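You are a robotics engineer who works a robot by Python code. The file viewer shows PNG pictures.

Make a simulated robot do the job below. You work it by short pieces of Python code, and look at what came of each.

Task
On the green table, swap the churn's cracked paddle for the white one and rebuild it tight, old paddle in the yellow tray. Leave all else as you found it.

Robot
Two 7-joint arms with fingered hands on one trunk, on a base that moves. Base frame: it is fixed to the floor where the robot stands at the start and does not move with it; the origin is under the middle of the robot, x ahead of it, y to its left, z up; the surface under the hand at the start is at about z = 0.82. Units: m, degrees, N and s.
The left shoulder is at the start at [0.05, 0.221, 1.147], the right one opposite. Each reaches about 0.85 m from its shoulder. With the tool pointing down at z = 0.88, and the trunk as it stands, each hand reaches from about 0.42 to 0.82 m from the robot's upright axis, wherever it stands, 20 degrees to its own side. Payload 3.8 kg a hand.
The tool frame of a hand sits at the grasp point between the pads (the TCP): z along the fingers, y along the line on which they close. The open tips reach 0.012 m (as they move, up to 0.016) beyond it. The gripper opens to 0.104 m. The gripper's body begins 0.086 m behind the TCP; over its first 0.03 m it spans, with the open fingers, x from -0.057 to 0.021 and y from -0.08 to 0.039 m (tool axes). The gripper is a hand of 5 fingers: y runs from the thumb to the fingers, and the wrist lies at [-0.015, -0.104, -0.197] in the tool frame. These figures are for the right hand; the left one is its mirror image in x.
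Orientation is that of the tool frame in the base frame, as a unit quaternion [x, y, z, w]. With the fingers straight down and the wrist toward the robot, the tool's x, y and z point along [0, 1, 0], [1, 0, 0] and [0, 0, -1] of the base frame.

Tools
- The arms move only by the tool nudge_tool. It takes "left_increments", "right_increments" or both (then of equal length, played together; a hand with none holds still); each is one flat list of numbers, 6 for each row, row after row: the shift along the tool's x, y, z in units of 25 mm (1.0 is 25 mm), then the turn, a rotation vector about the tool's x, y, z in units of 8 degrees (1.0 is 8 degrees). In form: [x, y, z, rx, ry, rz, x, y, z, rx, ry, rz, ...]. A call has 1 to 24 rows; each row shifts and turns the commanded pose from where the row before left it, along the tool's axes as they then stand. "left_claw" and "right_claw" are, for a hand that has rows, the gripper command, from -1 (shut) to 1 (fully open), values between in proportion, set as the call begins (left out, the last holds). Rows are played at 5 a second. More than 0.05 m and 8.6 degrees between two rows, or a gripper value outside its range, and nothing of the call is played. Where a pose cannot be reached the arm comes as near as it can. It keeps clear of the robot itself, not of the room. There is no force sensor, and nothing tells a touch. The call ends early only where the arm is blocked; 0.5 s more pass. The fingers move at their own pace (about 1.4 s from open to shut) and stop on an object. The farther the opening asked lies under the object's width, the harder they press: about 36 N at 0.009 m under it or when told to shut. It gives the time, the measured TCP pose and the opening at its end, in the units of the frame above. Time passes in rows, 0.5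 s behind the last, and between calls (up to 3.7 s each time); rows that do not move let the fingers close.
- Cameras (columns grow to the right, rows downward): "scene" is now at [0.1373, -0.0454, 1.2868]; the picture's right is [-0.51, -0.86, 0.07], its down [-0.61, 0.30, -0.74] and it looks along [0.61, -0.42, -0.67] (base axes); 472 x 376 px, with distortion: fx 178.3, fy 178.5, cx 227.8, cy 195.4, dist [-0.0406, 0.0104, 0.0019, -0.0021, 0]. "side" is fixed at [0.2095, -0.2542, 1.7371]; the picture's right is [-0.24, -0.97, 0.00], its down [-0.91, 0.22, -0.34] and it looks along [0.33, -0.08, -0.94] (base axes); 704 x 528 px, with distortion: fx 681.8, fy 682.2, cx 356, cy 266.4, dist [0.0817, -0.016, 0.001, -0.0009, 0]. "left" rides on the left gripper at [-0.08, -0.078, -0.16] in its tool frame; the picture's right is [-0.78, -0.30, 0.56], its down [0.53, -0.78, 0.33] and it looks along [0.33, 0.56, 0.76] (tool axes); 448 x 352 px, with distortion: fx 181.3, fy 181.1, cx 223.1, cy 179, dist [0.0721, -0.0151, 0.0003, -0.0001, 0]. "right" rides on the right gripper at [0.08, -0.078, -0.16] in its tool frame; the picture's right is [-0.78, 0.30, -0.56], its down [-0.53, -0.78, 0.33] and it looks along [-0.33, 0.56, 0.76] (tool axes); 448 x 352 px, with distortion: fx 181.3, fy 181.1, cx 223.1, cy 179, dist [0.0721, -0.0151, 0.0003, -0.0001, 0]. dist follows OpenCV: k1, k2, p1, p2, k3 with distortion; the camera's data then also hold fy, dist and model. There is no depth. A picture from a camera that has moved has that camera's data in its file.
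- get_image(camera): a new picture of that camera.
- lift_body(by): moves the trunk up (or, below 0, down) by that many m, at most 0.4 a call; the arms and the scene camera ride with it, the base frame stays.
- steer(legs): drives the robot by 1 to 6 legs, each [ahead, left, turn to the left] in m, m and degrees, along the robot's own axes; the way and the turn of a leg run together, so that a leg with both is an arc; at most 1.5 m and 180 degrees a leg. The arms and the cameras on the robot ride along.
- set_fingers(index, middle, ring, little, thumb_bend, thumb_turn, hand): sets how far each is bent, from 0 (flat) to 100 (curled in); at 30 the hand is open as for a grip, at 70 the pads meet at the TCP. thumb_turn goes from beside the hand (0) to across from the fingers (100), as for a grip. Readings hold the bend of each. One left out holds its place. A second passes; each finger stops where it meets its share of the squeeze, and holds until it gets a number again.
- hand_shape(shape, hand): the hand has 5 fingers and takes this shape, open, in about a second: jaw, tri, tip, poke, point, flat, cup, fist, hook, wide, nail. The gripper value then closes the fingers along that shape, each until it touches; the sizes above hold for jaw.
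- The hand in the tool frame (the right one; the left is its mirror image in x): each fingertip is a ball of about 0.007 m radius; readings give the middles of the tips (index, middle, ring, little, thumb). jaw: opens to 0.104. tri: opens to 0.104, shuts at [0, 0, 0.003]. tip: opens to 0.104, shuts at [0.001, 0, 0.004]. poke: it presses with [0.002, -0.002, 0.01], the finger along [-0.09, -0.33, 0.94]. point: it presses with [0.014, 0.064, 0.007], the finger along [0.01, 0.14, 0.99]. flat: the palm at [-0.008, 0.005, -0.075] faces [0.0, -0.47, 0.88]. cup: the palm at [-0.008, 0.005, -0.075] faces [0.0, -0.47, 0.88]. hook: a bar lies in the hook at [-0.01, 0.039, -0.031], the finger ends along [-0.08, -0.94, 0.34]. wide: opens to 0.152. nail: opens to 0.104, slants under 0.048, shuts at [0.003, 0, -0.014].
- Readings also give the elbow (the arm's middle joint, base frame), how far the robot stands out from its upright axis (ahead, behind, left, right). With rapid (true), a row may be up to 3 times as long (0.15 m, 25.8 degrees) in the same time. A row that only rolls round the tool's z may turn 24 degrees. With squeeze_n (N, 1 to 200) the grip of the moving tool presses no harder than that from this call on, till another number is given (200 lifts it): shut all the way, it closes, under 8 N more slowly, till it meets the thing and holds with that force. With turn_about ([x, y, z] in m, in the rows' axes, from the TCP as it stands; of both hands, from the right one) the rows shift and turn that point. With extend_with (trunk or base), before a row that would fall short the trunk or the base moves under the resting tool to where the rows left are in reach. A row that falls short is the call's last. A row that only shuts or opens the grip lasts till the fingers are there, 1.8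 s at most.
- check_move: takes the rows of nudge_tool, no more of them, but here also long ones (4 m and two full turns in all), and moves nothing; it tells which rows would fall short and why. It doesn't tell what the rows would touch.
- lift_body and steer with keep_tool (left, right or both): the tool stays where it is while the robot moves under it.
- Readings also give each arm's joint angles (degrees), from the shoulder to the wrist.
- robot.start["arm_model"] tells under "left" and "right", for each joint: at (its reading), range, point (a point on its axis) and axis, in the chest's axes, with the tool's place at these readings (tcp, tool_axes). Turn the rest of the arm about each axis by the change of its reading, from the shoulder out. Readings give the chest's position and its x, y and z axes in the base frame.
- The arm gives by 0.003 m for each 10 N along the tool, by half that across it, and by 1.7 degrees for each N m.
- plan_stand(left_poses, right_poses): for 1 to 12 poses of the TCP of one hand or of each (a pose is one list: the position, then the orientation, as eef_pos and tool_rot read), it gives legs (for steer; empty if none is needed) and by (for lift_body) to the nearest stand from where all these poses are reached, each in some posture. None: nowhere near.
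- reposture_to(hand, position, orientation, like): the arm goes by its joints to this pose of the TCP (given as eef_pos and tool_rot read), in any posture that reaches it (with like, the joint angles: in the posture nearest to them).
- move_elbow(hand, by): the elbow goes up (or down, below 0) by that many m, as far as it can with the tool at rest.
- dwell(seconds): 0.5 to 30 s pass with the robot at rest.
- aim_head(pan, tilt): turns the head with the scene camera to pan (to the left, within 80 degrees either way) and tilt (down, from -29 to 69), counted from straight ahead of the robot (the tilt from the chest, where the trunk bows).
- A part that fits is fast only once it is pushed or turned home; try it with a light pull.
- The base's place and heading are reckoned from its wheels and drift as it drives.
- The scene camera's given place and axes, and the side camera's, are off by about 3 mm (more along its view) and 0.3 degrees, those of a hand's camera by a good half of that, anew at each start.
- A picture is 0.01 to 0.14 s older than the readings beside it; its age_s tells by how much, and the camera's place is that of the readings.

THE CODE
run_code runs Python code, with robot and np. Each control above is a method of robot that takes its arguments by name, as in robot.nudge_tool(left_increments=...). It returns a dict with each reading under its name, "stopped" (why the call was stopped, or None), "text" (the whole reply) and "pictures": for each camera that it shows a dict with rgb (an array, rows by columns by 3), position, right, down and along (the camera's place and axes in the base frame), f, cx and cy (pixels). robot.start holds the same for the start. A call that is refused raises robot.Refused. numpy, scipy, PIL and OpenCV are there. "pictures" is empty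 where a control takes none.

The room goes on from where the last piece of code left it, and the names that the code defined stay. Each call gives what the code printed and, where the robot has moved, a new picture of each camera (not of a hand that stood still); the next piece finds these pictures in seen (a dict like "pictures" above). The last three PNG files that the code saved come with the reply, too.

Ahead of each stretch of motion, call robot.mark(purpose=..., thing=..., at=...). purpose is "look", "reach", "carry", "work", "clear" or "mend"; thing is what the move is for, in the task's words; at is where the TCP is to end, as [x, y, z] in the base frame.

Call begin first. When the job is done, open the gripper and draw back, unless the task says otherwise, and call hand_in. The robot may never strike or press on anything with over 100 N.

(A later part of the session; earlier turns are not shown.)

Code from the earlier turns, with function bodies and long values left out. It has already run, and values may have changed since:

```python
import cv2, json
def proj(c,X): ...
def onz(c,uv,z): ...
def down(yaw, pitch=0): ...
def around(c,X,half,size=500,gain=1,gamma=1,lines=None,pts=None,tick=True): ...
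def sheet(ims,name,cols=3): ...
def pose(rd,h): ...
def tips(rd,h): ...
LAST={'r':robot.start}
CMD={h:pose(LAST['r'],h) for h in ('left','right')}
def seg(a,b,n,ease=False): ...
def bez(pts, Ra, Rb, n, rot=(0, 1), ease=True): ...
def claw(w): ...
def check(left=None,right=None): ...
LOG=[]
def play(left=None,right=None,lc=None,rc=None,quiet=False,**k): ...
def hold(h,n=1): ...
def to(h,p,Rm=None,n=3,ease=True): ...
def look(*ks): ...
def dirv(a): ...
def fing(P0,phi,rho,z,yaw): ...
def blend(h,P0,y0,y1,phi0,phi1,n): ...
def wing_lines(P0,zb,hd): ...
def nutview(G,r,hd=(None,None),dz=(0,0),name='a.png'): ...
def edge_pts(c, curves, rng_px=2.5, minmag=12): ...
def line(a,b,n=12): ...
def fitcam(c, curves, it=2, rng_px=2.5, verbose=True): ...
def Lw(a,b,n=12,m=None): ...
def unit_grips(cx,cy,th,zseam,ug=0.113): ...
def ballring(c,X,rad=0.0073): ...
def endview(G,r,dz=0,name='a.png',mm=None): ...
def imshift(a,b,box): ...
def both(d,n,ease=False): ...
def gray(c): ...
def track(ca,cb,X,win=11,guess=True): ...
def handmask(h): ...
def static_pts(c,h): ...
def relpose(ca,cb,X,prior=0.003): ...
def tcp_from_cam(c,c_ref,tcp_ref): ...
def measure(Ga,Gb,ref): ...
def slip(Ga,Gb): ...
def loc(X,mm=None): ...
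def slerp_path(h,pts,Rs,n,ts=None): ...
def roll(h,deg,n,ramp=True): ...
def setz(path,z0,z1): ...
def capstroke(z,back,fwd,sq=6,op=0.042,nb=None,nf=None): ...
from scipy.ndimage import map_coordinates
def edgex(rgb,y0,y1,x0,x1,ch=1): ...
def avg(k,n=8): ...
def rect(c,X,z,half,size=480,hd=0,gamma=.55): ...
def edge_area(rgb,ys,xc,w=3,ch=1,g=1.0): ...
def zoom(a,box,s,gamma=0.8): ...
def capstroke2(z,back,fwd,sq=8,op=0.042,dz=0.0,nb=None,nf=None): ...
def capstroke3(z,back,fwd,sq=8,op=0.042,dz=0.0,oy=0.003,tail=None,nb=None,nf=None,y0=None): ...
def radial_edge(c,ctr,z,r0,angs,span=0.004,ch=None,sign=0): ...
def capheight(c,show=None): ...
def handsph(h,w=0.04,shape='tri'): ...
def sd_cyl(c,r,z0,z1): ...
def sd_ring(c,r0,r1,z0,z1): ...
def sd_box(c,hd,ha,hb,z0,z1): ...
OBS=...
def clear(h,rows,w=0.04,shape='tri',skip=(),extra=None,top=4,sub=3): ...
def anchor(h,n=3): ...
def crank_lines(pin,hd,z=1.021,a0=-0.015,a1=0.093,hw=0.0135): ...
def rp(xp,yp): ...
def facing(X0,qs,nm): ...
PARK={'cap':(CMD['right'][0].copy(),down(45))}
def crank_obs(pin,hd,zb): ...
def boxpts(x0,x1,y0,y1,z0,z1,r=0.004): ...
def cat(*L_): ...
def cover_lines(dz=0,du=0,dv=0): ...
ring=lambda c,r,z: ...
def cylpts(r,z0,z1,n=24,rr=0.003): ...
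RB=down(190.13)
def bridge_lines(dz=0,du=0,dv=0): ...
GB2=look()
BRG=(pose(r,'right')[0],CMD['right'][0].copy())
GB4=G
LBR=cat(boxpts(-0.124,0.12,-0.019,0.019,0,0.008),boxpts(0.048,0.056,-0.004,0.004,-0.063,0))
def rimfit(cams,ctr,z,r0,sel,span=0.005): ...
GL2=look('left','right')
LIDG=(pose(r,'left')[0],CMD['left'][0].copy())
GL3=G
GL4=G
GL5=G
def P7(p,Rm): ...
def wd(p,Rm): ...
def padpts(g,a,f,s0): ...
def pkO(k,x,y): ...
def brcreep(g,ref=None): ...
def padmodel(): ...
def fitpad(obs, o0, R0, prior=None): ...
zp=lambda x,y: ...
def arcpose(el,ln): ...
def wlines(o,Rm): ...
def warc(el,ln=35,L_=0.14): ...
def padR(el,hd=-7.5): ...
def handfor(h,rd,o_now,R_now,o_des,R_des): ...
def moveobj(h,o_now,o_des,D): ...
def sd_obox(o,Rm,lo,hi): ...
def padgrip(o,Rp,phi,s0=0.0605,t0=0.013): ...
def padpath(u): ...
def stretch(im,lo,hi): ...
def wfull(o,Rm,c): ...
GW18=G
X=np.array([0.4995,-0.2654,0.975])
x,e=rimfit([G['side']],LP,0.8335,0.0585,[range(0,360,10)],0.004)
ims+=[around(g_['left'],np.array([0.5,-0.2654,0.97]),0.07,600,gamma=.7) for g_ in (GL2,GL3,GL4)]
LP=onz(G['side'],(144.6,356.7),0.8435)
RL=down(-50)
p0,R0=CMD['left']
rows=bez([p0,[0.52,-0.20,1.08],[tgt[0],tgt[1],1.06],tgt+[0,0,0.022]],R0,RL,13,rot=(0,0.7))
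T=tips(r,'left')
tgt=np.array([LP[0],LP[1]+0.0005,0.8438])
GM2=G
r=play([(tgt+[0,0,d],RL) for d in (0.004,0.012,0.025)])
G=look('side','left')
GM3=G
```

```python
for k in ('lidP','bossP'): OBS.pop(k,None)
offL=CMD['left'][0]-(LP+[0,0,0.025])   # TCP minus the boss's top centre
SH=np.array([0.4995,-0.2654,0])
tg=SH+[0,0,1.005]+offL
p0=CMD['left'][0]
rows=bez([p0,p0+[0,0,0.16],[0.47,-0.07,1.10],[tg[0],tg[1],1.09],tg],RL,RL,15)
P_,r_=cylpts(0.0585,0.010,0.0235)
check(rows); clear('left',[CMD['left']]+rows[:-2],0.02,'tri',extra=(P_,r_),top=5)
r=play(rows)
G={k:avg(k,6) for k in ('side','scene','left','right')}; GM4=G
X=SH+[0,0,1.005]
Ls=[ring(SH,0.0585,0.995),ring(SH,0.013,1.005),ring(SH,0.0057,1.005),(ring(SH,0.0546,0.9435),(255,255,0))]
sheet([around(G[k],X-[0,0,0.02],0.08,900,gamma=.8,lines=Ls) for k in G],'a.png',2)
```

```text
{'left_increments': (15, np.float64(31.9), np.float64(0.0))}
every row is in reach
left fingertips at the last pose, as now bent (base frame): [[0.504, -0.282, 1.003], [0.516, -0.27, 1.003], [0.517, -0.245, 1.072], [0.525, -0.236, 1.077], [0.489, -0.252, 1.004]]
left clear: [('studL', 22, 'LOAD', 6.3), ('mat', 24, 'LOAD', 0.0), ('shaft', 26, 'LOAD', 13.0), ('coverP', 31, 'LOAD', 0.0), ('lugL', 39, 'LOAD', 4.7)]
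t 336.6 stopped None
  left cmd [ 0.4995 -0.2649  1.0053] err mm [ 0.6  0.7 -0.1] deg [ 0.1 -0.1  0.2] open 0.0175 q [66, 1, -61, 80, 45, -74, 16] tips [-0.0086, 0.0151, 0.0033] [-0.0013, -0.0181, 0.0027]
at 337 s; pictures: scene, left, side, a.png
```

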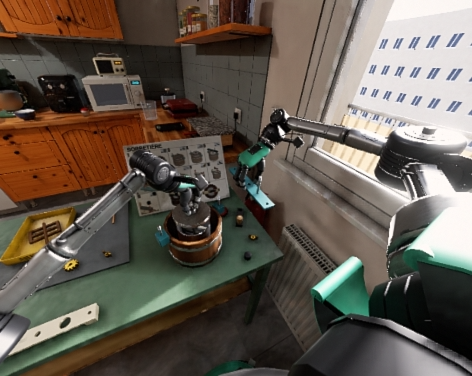

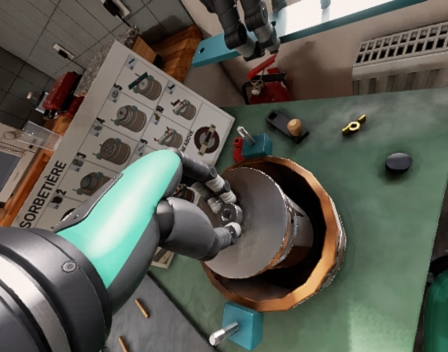

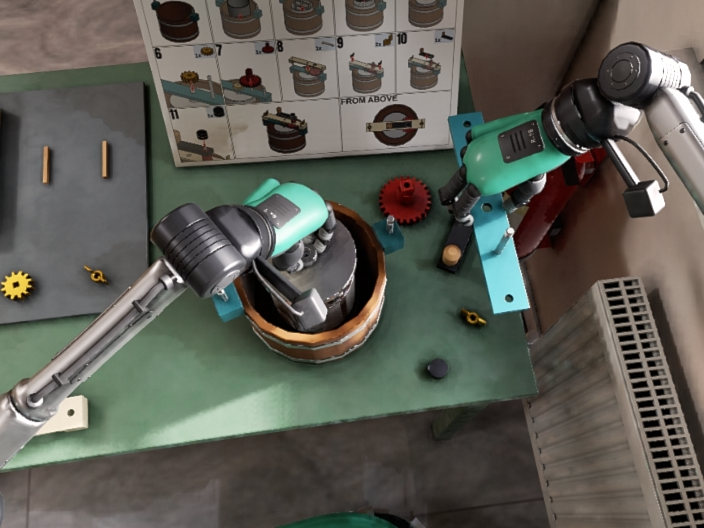

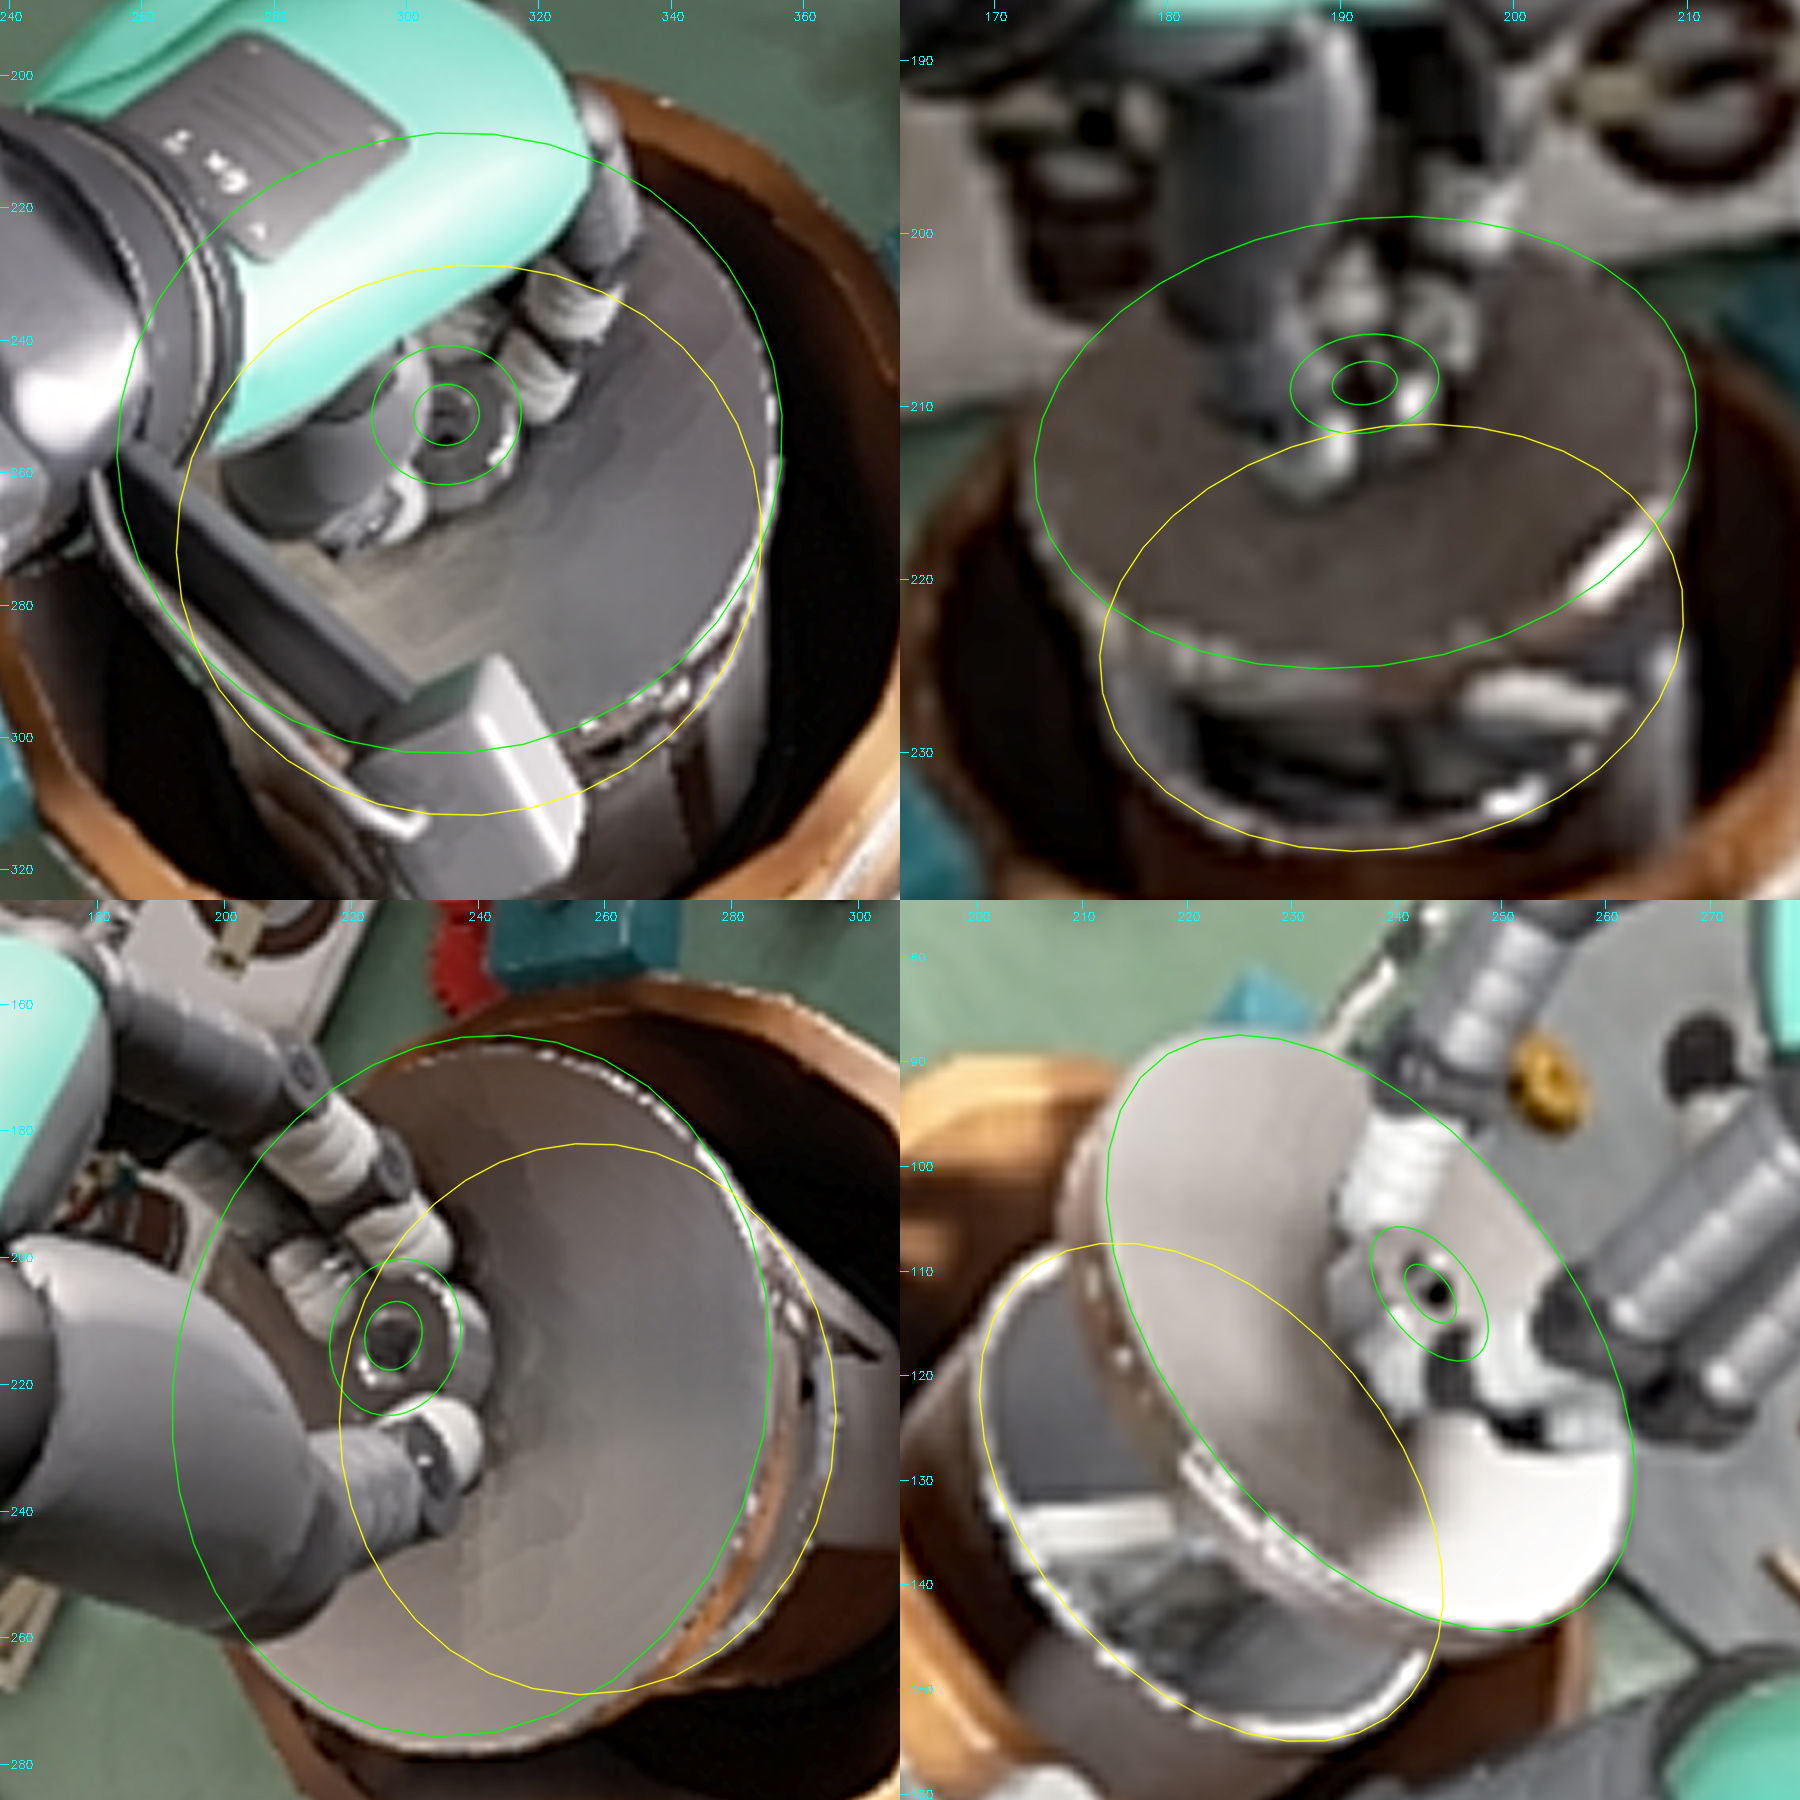

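```python
p0=CMD['left'][0]+[0,-0.0009,0]
robot.mark(purpose='carry',thing='lid',at=[0.4995,-0.2658,0.957])
r=play([(p0-[0,0,d],RL) for d in (0.002,0.005,0.009,0.014,0.019)])
G={k:avg(k,4) for k in ('side','scene','left','right')}; GM5=G
def lidlines(zt,c=SH): return [ring(c,0.0585,zt-0.01),ring(c,0.013,zt),(ring(c,0.0546,0.9435),(255,255,0))]
sheet([around(G[k],SH+[0,0,0.975],0.07,800,gamma=.8,lines=lidlines(0.986)) for k in G],'a.png',2)
```

```text
t 337.9 stopped None
  left cmd [ 0.4995 -0.2658  0.9863] err mm [0.5 1.4 0.3] deg [0.1 0.  0.2] open 0.0175 q [64, 1, -62, 80, 44, -72, 16] tips [-0.0086, 0.0151, 0.0033] [-0.0013, -0.0181, 0.0027]
at 338 s; pictures: scene, left, side, a.png
```

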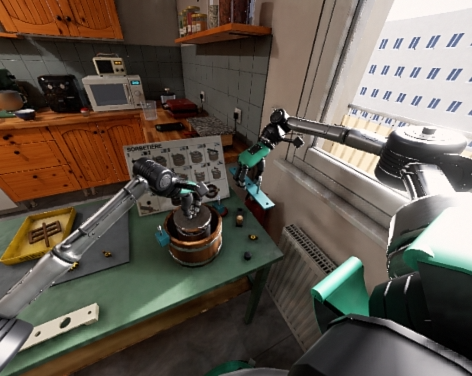

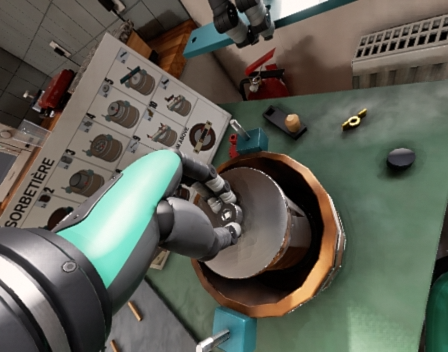

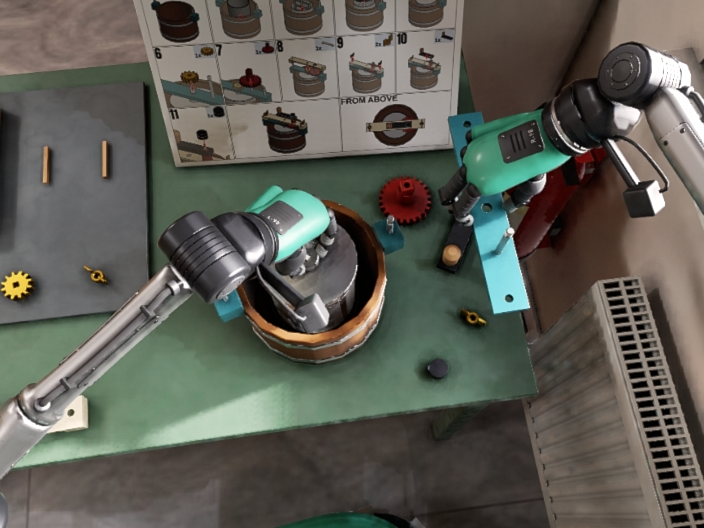

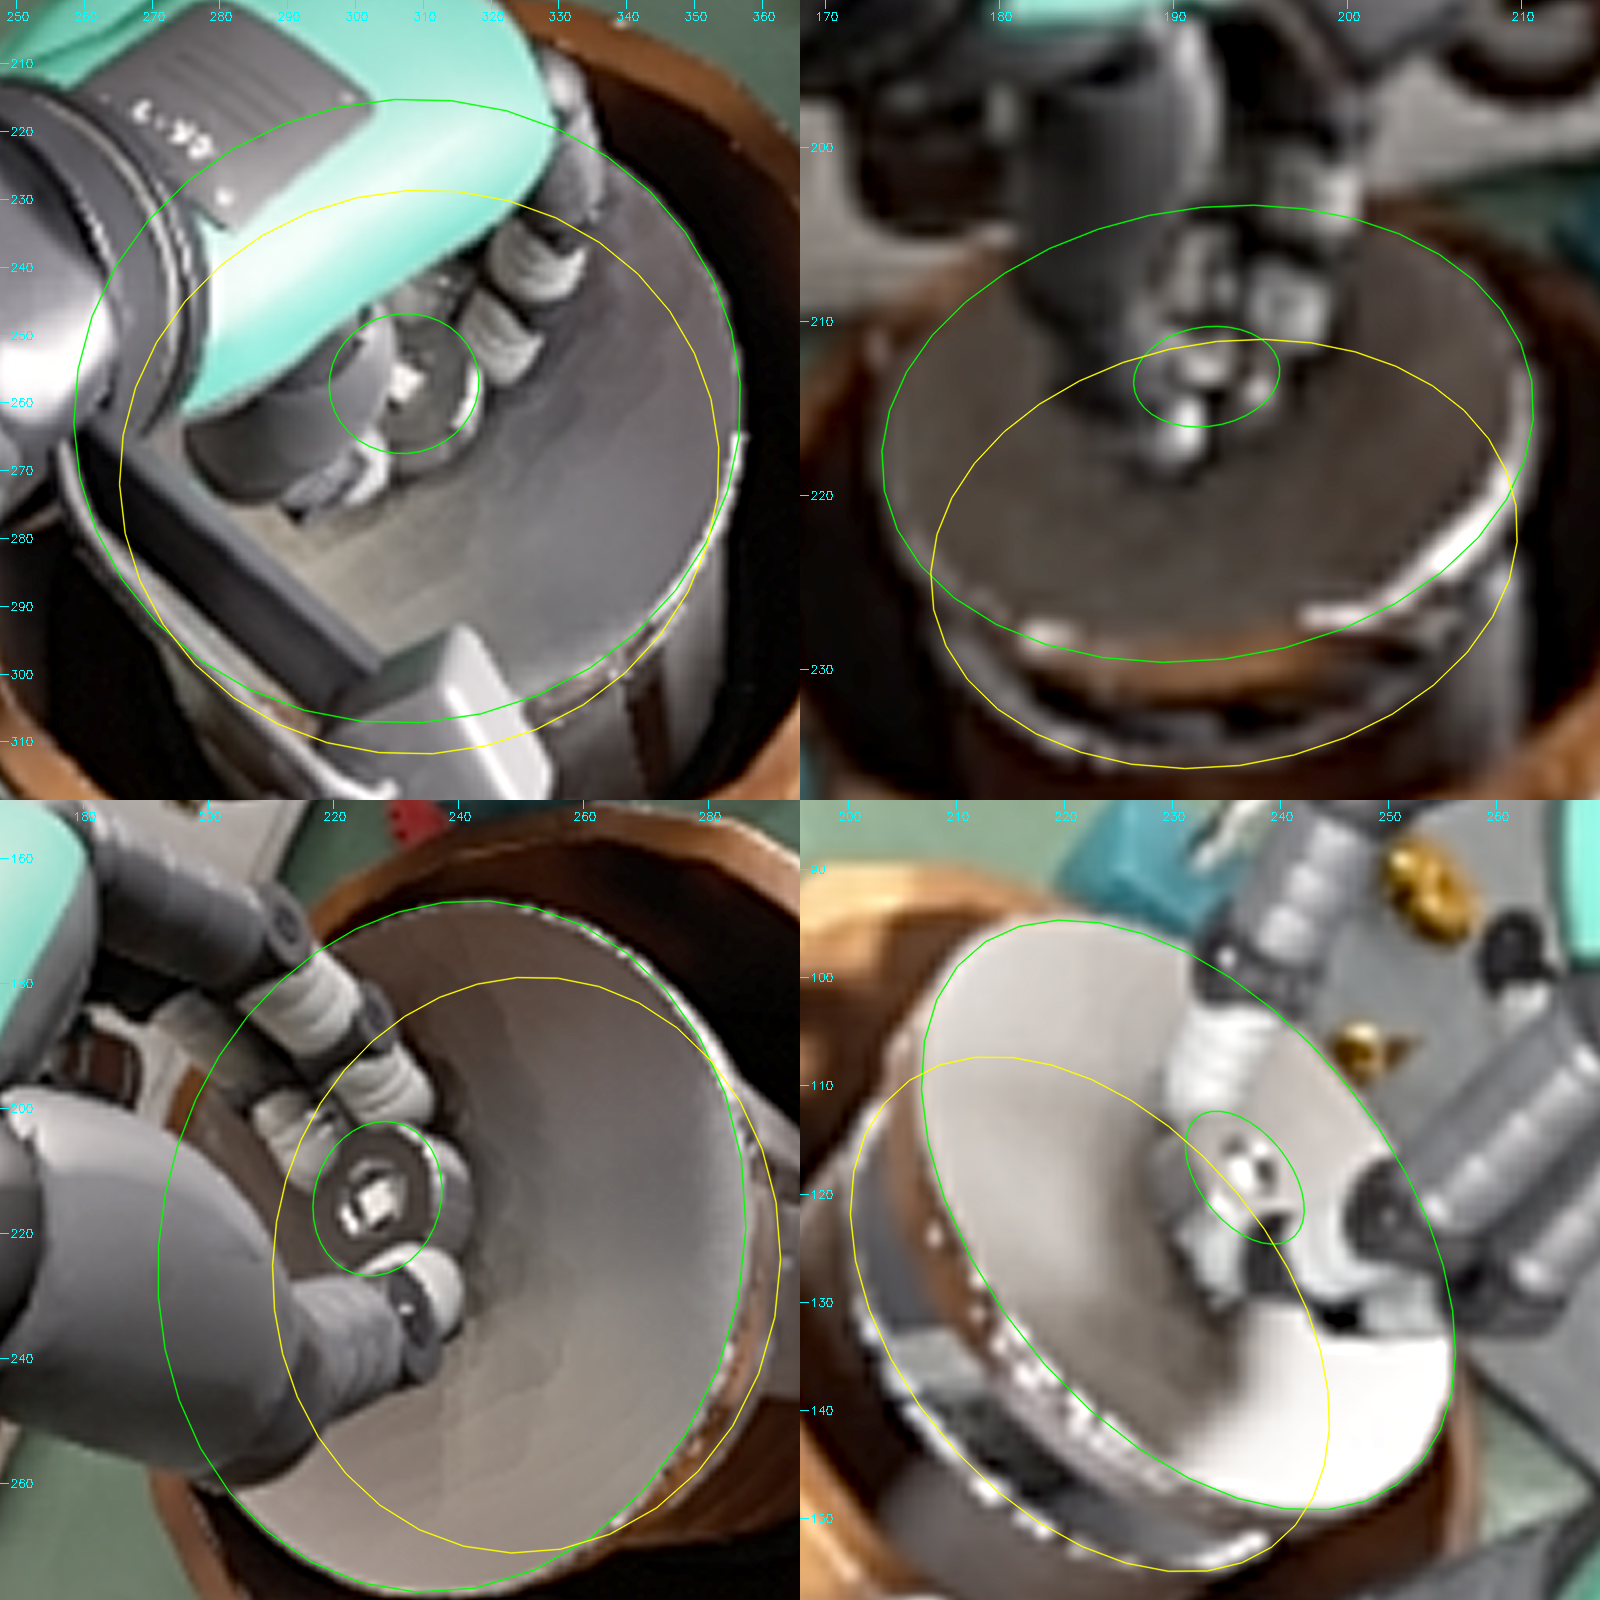

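```python
p0=CMD['left'][0]
r=play([(p0-[0,0,d],RL) for d in (0.004,0.010,0.016,0.020,0.024,0.028,0.0305)])
G={k:avg(k,4) for k in ('side','scene','left','right')}; GM6=G
sheet([around(G[k],SH+[0,0,0.955],0.07,800,gamma=.8,lines=lidlines(0.9565)) for k in G],'a.png',2)
```

```text
t 339.6 stopped None
  left cmd [ 0.4995 -0.2658  0.9558] err mm [1.8 0.6 2.5] deg [ 0.  -0.1  0.2] open 0.0169 q [62, 1, -64, 78, 44, -68, 16] tips [-0.0086, 0.0151, 0.0033] [-0.0013, -0.0181, 0.0027]
at 340 s; pictures: scene, left, side, a.png
```

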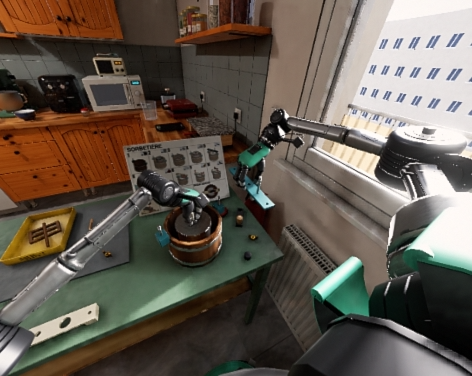

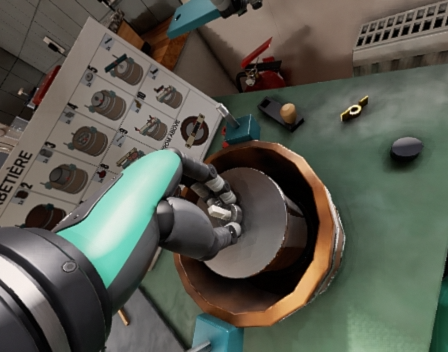

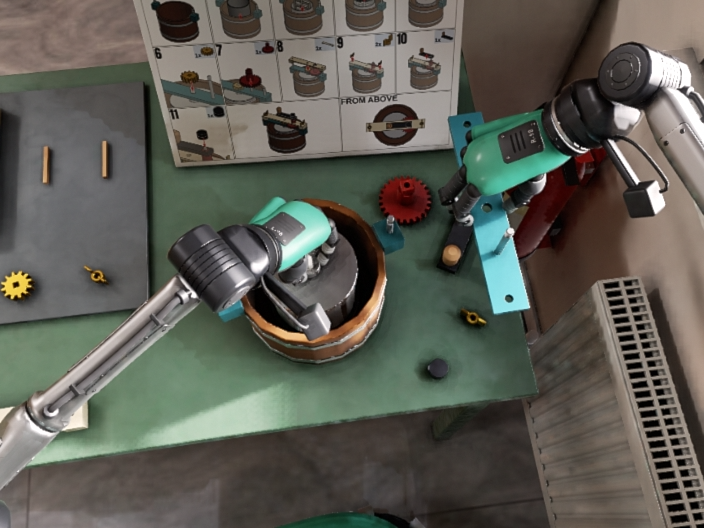

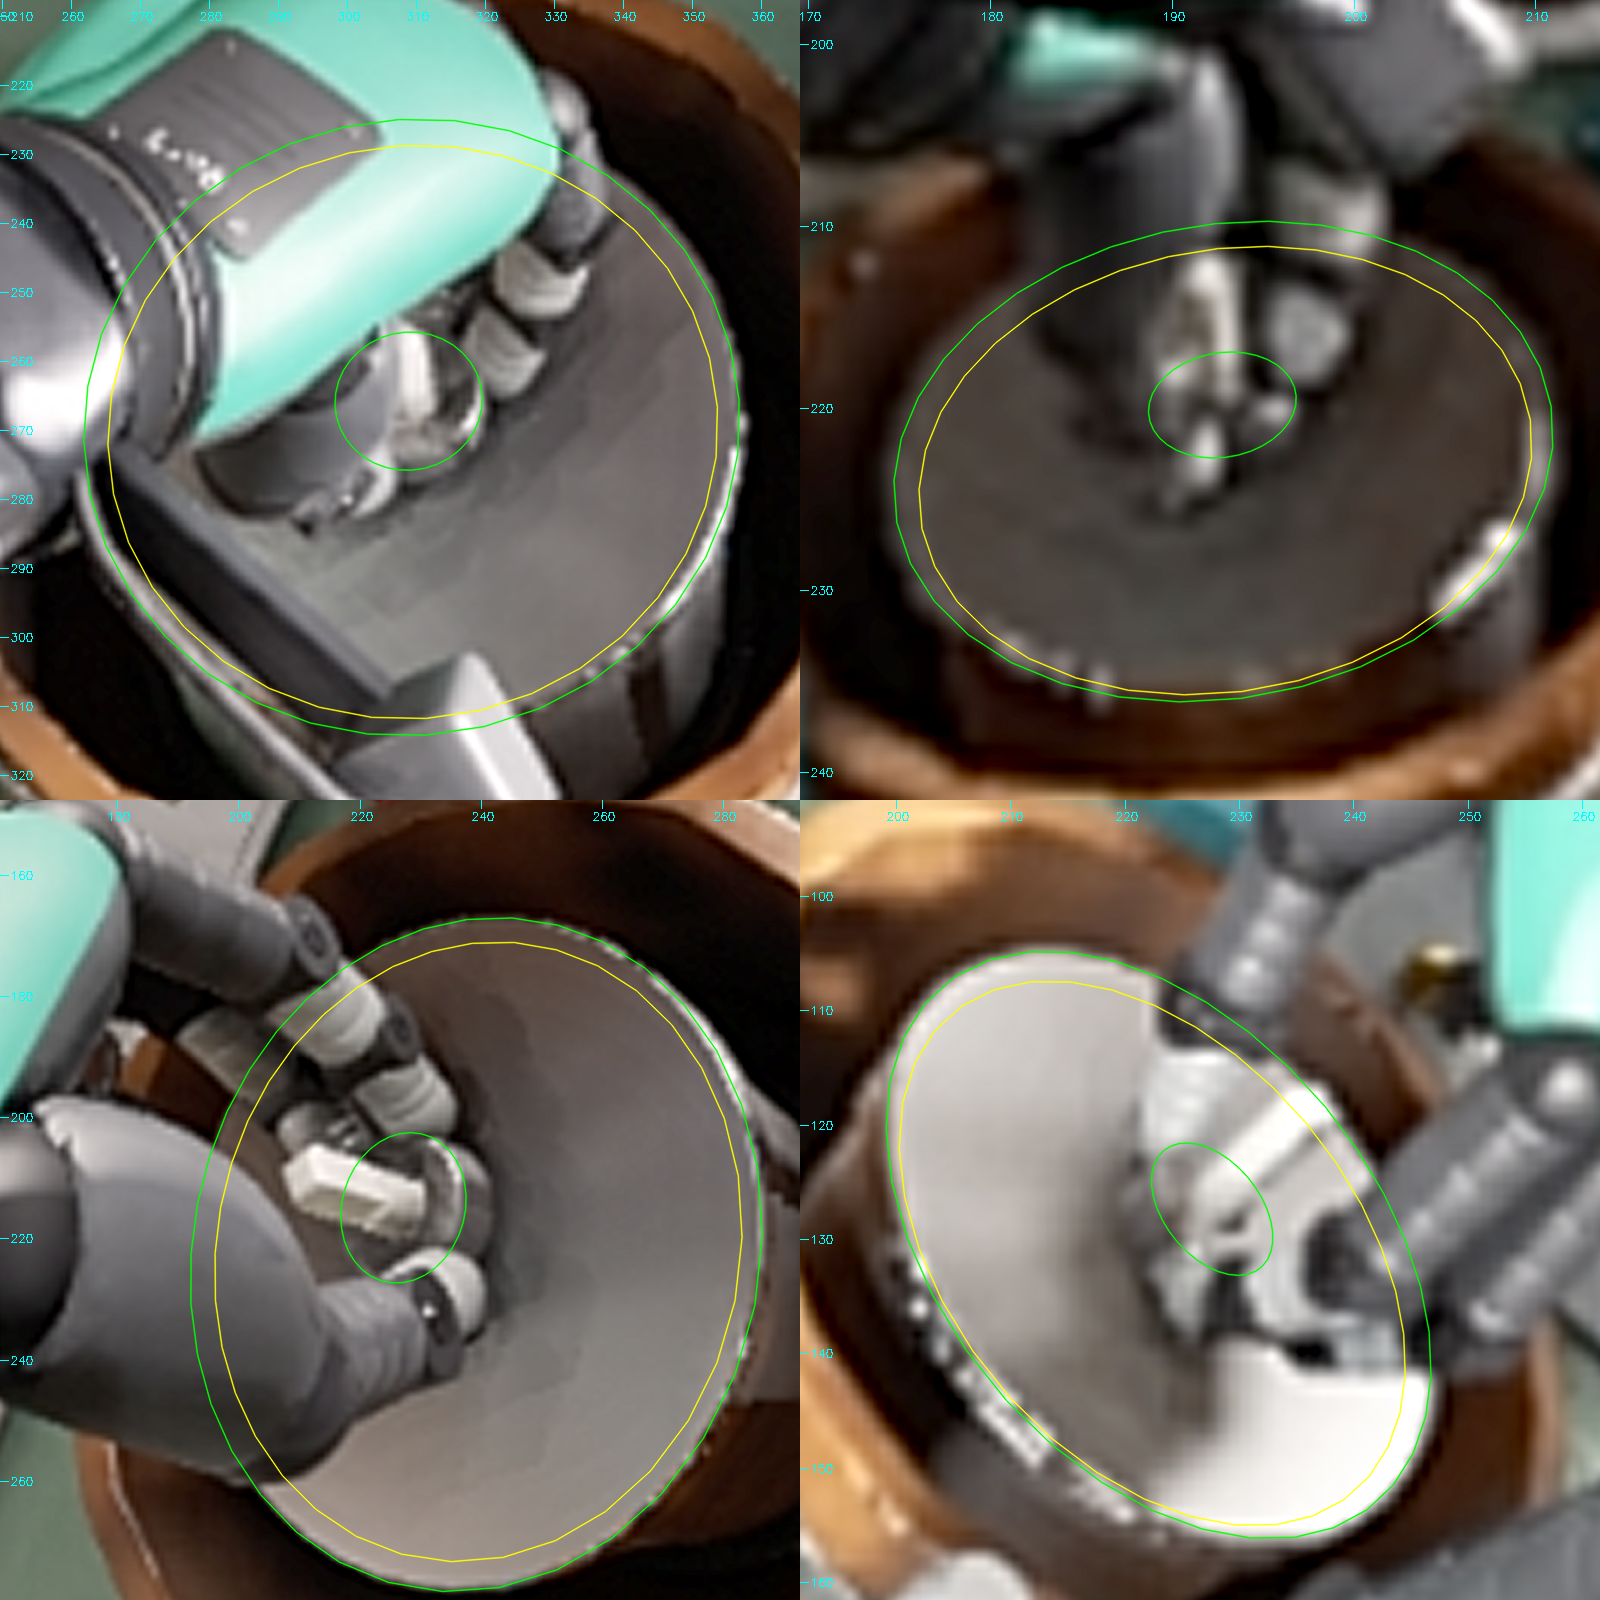

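```python
print(BRG, np.round(RB,3)); print(GB4.keys())
sheet([cv2.resize(GB4['side']['rgb'],None,fx=1.3,fy=1.3),cv2.resize(GB4['right']['rgb'],None,fx=2,fy=2),cv2.resize(G['right']['rgb'],None,fx=2,fy=2),around(GW18['side'],np.array([0.6135,0.125,0.842]),0.03,700,gamma=.8)],'a.png',2)
for l in LOG:
    if l[1]=='right' and l[0]>230: print(l[0],l[2][0].round(4),l[3].round(1),l[4].round(1))
print(LBR[0].min(0),LBR[0].max(0))
print(pose(LAST['r'],'right')[0],LAST['r']['right_joint angles'])
```

```text
(array([ 0.501 , -0.2689,  0.9674]), array([ 0.50132055, -0.26787966,  0.9672    ])) [[ 0.176 -0.984  0.   ]
 [-0.984 -0.176  0.   ]
 [ 0.     0.    -1.   ]]
dict_keys(['side', 'scene', 'left', 'right'])
230.6 [ 0.615  -0.428   0.8513] [1.1 1.5 2. ] [-0.1 -0.2 -0. ]
232.6 [ 0.615  -0.428   0.9063] [-0.1  2.6  0.8] [-0.1 -0.2 -0. ]
237.2 [ 0.5013 -0.2674  0.982 ] [-0.1  1.   1.5] [-0.1  0.2 -0.1]
238.3 [ 0.5013 -0.2679  0.9672] [-0.3 -0.9  0.6] [-0.1  0.2 -0.2]
240.2 [ 0.5013 -0.2679  0.9672] [-0.3 -1.   0.2] [-0.1  0.2 -0.1]
242.2 [ 0.5013 -0.2679  0.9782] [-0.4  0.1 -0.9] [-0.1  0.2 -0.2]
243.7 [ 0.5013 -0.2679  1.0132] [-0.   0.3  1.4] [-0.1  0.2 -0.1]
247.3 [ 0.49  -0.475  1.035] [-0.7  0.4  0.4] [ 0.1 -0.1 -0. ]
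[-0.12  -0.015 -0.059] [0.116 0.015 0.004]
[ 0.4895 -0.4751  1.0339] [108.6, 66.9, -111.1, 72.7, 134.8, -80.2, -85.6]
at 340 s; pictures: a.png
```

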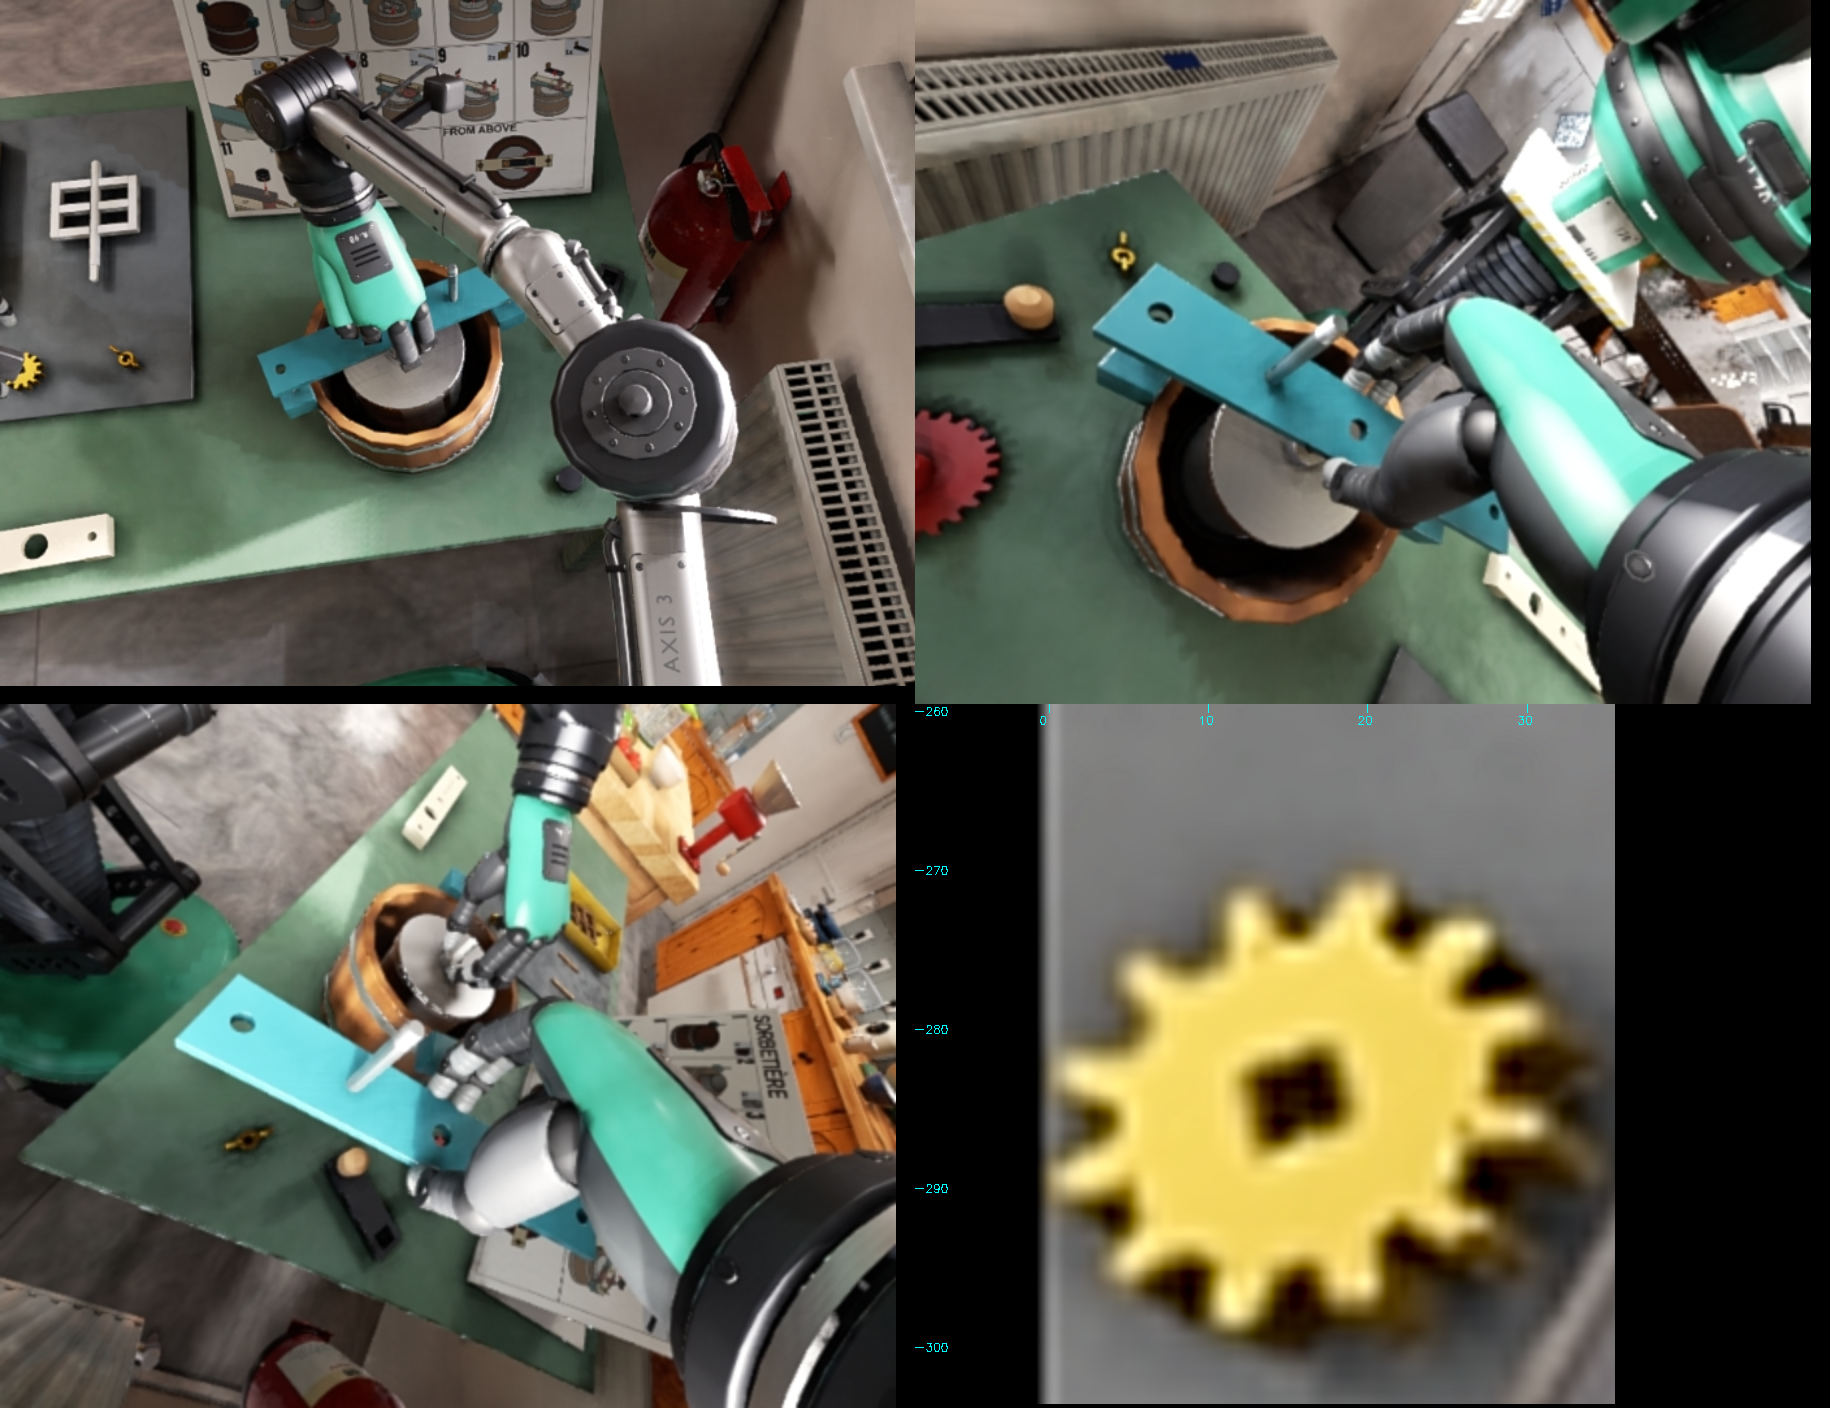

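```python
def teeth(c,ctr,z,r0,n,ch=None,rs=(-0.001,0,0.001)):
    a=np.arange(0,360,1.0); im=c['rgb'].astype(float); g_=(im[...,0]+im[...,1])/2-im[...,2] if ch is None else ch(im)
    v=0
    for d in rs:
        uv=proj(c,np.r_[ctr[:2],z]+(r0+d)*np.array([dirv(x) for x in a])); v=v+map_coordinates(g_,[uv[:,1],uv[:,0]],order=1,mode='nearest')
    F=(v*np.exp(1j*n*np.radians(a))).sum(); return (np.degrees(np.angle(F))/n)%(360/n),abs(F)/v.sum()
PP0=onz(GW18['side'],(15.6,284.7),0.8422); print(PP0,teeth(GW18['side'],PP0,0.8422,0.0185,12))
def gear_lines(c,z,hd,n,r0,r1,sq):
    P0=np.r_[c[:2],z]; out=[np.array([P0+r0*dirv(hd+k*360/n),P0+r1*dirv(hd+k*360/n)]) for k in range(n)]
    return out+[np.array([P0+sq/2*np.sqrt(2)*dirv(hd+45+90*k) for k in range(5)])]
def mutual(L,Rr,wl,wr,exl=None,exr=None,sl='tri',sr='tri'):
    A=handsph('left',wl,sl)[:2]; B=handsph('right',wr,sr)[:2]
    if exl is not None: A=(np.r_[A[0],exl[0]],np.r_[A[1],exl[1]])
    if exr is not None: B=(np.r_[B[0],exr[0]],np.r_[B[1],exr[1]])
    n=max(len(L),len(Rr)); L=list(L)+[L[-1]]*(n-len(L)); Rr=list(Rr)+[Rr[-1]]*(n-len(Rr))
    d=[(np.linalg.norm((a[0]+A[0]@a[1].T)[:,None]-(b[0]+B[0]@b[1].T)[None],axis=2)-A[1][:,None]-B[1][None]).min() for a,b in zip(L,Rr)]
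    print('mutual mm',np.round(np.array(d)*1000).astype(int).tolist())
OBS['lid']=sd_cyl(SH,0.0585,0.9335,0.9465); OBS['boss']=sd_cyl(SH,0.013,0.9465,0.9565)
for k in ('bridgeH','pinH','rhand'): OBS.pop(k,None)
pl=CMD['left'][0]; RP=down(-33.5); tl=np.array([PP0[0],PP0[1],0.870])
Lr=[(pl+[0,0,0.004],RL),(pl+[0,0,0.018],RL)]+bez([pl+[0,0,0.018],pl+[0,0,0.14],[0.56,-0.1,1.12],[tl[0],tl[1],1.02],tl],RL,RP,18,rot=(0.2,0.9),ease=False)
Lr=Lr[:-3]+seg(Lr[-4],Lr[-1],4,ease=True)
pr,Rr0=CMD['right']; tr=np.array([0.5013,-0.2679,1.0132])
Rr=hold('right',5)+bez([pr,pr+[0,0.01,0.035],[0.5013,-0.29,1.075],tr],Rr0,RB,16,rot=(0,0.92))
check(Lr,Rr); clear('left',Lr,0.05,'tri',skip=('lid','boss')); clear('right',Rr,0.035,'tri',extra=LBR); mutual(Lr,Rr,0.05,0.035,None,LBR)
sheet([around(GW18['side'],PP0,0.03,700,gamma=.8,lines=gear_lines(PP0,0.8422,teeth(GW18['side'],PP0,0.8422,0.0185,12)[0],12,0.016,0.021,0.008))],'a.png',1)
```

```text
[0.60950144 0.12410723 0.8422    ] (np.float64(9.39921095365368), np.float64(0.29121743066165034))
{'left_increments': (21, np.float64(36.0), np.float64(1.3)), 'right_increments': (21, np.float64(22.4), np.float64(7.1))}
every row is in reach
left fingertips at the last pose, as now bent (base frame): [[0.618, 0.108, 0.866], [0.627, 0.124, 0.866], [0.62, 0.148, 0.935], [0.626, 0.158, 0.94], [0.595, 0.133, 0.867]]
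right fingertips at the last pose, as now bent (base frame): [[0.48, -0.28, 1.009], [0.477, -0.263, 1.009], [0.5, -0.24, 1.078], [0.5, -0.229, 1.084], [0.526, -0.262, 1.011]]
left clear: [('shaft', 12, 'curled', 0.0), ('can', 15, 'finger', 0.0), ('pinP', 18, 'finger', 20.0), ('mat', 29, 'finger', 20.0)]
right clear: [('studL', 5, 'LOAD', 20.0), ('studR', 5, 'LOAD', 20.0), ('shaft', 19, 'LOAD', 20.0), ('lugL', 46, 'LOAD', 20.0)]
mutual mm [120, 116, 113, 119, 132, 151, 173, 192, 203, 204, 205, 207, 211, 218, 228, 238, 234, 224, 219, 217, 219]
at 340 s; pictures: scene, side, a.png
```

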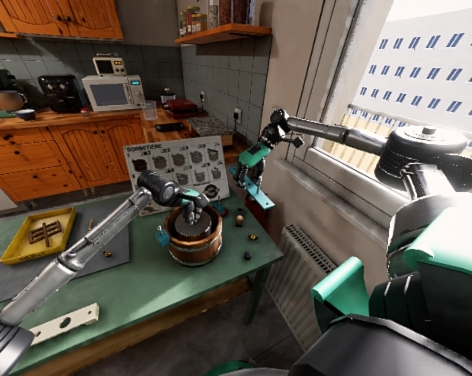

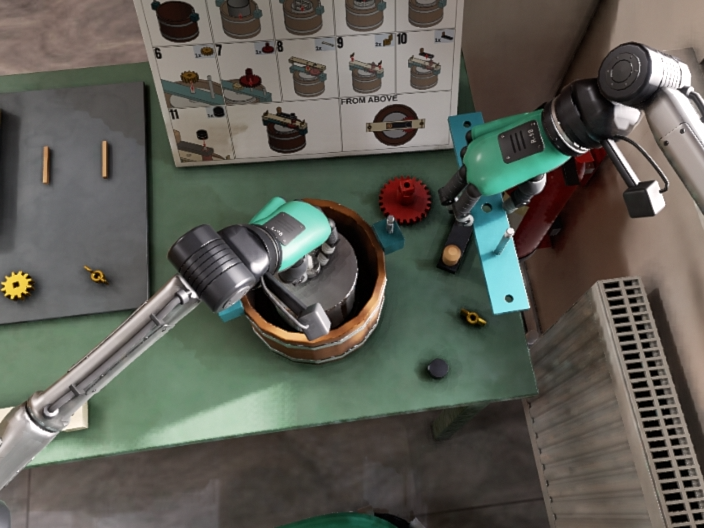

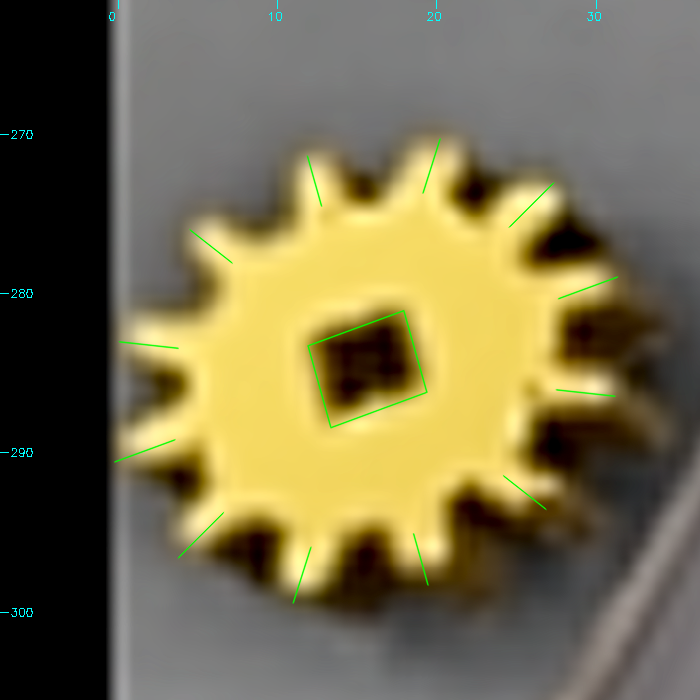

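```python
RP=down(-35.6); tl=np.array([PP0[0],PP0[1],0.870])+0.003*dirv(-35.6)
Lr=[(pl+[0,0,0.004],RL),(pl+[0,0,0.018],RL)]+bez([pl+[0,0,0.018],pl+[0,0,0.14],[0.56,-0.1,1.12],[tl[0],tl[1],1.02],tl],RL,RP,18,rot=(0.2,0.9),ease=False)
Lr=Lr[:-3]+seg(Lr[-4],Lr[-1],4,ease=True)
tr=np.array([0.5013,-0.2679,1.020])
Rr=hold('right',4)+bez([pr,pr+[0,0.01,0.035],[0.5013,-0.29,1.075],tr],Rr0,RB,17,rot=(0,0.92))
robot.mark(purpose='clear',thing='lid',at=(pl+[0,0,0.018]).round(4).tolist())
r=play(hold('left'),lc=claw(0.058))
robot.mark(purpose='carry',thing='bridge',at=BRG[1].round(4).tolist())
r=play(Lr,Rr)
G={k:avg(k,6) for k in ('side','scene','left','right')}; GN1=G
sheet([cv2.resize(G['right']['rgb'],None,fx=2,fy=2,interpolation=cv2.INTER_CUBIC),cv2.resize(GB4['right']['rgb'],None,fx=2,fy=2,interpolation=cv2.INTER_CUBIC)],'a.png',2)
print(brcreep(G),brcreep(GB4),brcreep(GB2))
```

```text
t 341.9 stopped None
  left cmd [ 0.4995 -0.2658  0.9558] err mm [0.1 1.2 2.3] deg [-0.1 -0.1  0.2] open 0.0562 q [62, 2, -64, 78, 43, -68, 16] tips [-0.0088, 0.0371, 0.0033] [-0.0004, -0.037, 0.0036]
t 346.6 stopped None
  left cmd [0.6119 0.1224 0.87  ] err mm [0.8 0.4 1.7] deg [-0.1 -0.3  0.1] open 0.0579 q [48, 36, -42, 72, 63, -57, -20] tips [-0.008, 0.0368, 0.0039] [-0.0004, -0.037, 0.0036]
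  right cmd [ 0.5013 -0.2679  1.02  ] err mm [-1.4  1.5  0.6] deg [ 0.1 -0.1 -0.1] open 0.0305 q [102, 19, -109, 54, 121, -115, -155] tips [0.0096, 0.0225, 0.004] [0.0, -0.0265, 0.0041]
Traceback (most recent call last):
  File "code194", line 13, in <module>
    print(brcreep(G),brcreep(GB4),brcreep(GB2))
          ~~~~~~~^^^
  File "code140", line 4, in brcreep
    return [imshift(ref['right']['rgb'],g['right']['rgb'],b)[0].tolist() for b in ((112,147,134,167),(213,206,230,223),(284,250,297,264),(200,155,220,175))]
            ~~~~~~~^^^^^^^^^^^^^^^^^^^^^^^^^^^^^^^^^^^^^^^^^
  File "code45", line 8, in imshift
    w=np.eye(2,3,dtype=np.float32); cc_,w=cv2.findTransformECC(A_,B_,w,cv2.MOTION_TRANSLATION,(3,100,1e-5),None,3); return w[:,2].round(2),round(cc_,3)
                                          ~~~~~~~~~~~~~~~~~~~~^^^^^^^^^^^^^^^^^^^^^^^^^^^^^^^^^^^^^^^^^^^^^^^^^^^^
cv2.error: OpenCV(4.12.0) /io/opencv/modules/video/src/ecc.cpp:589: error: (-7:Iterations do not converge) The algorithm stopped before its convergence. The correlation is going to be minimized. Images may be uncorrelated or non-overlapped in function 'findTransformECC'
at 347 s; pictures: scene, right, left, side, a.png
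```

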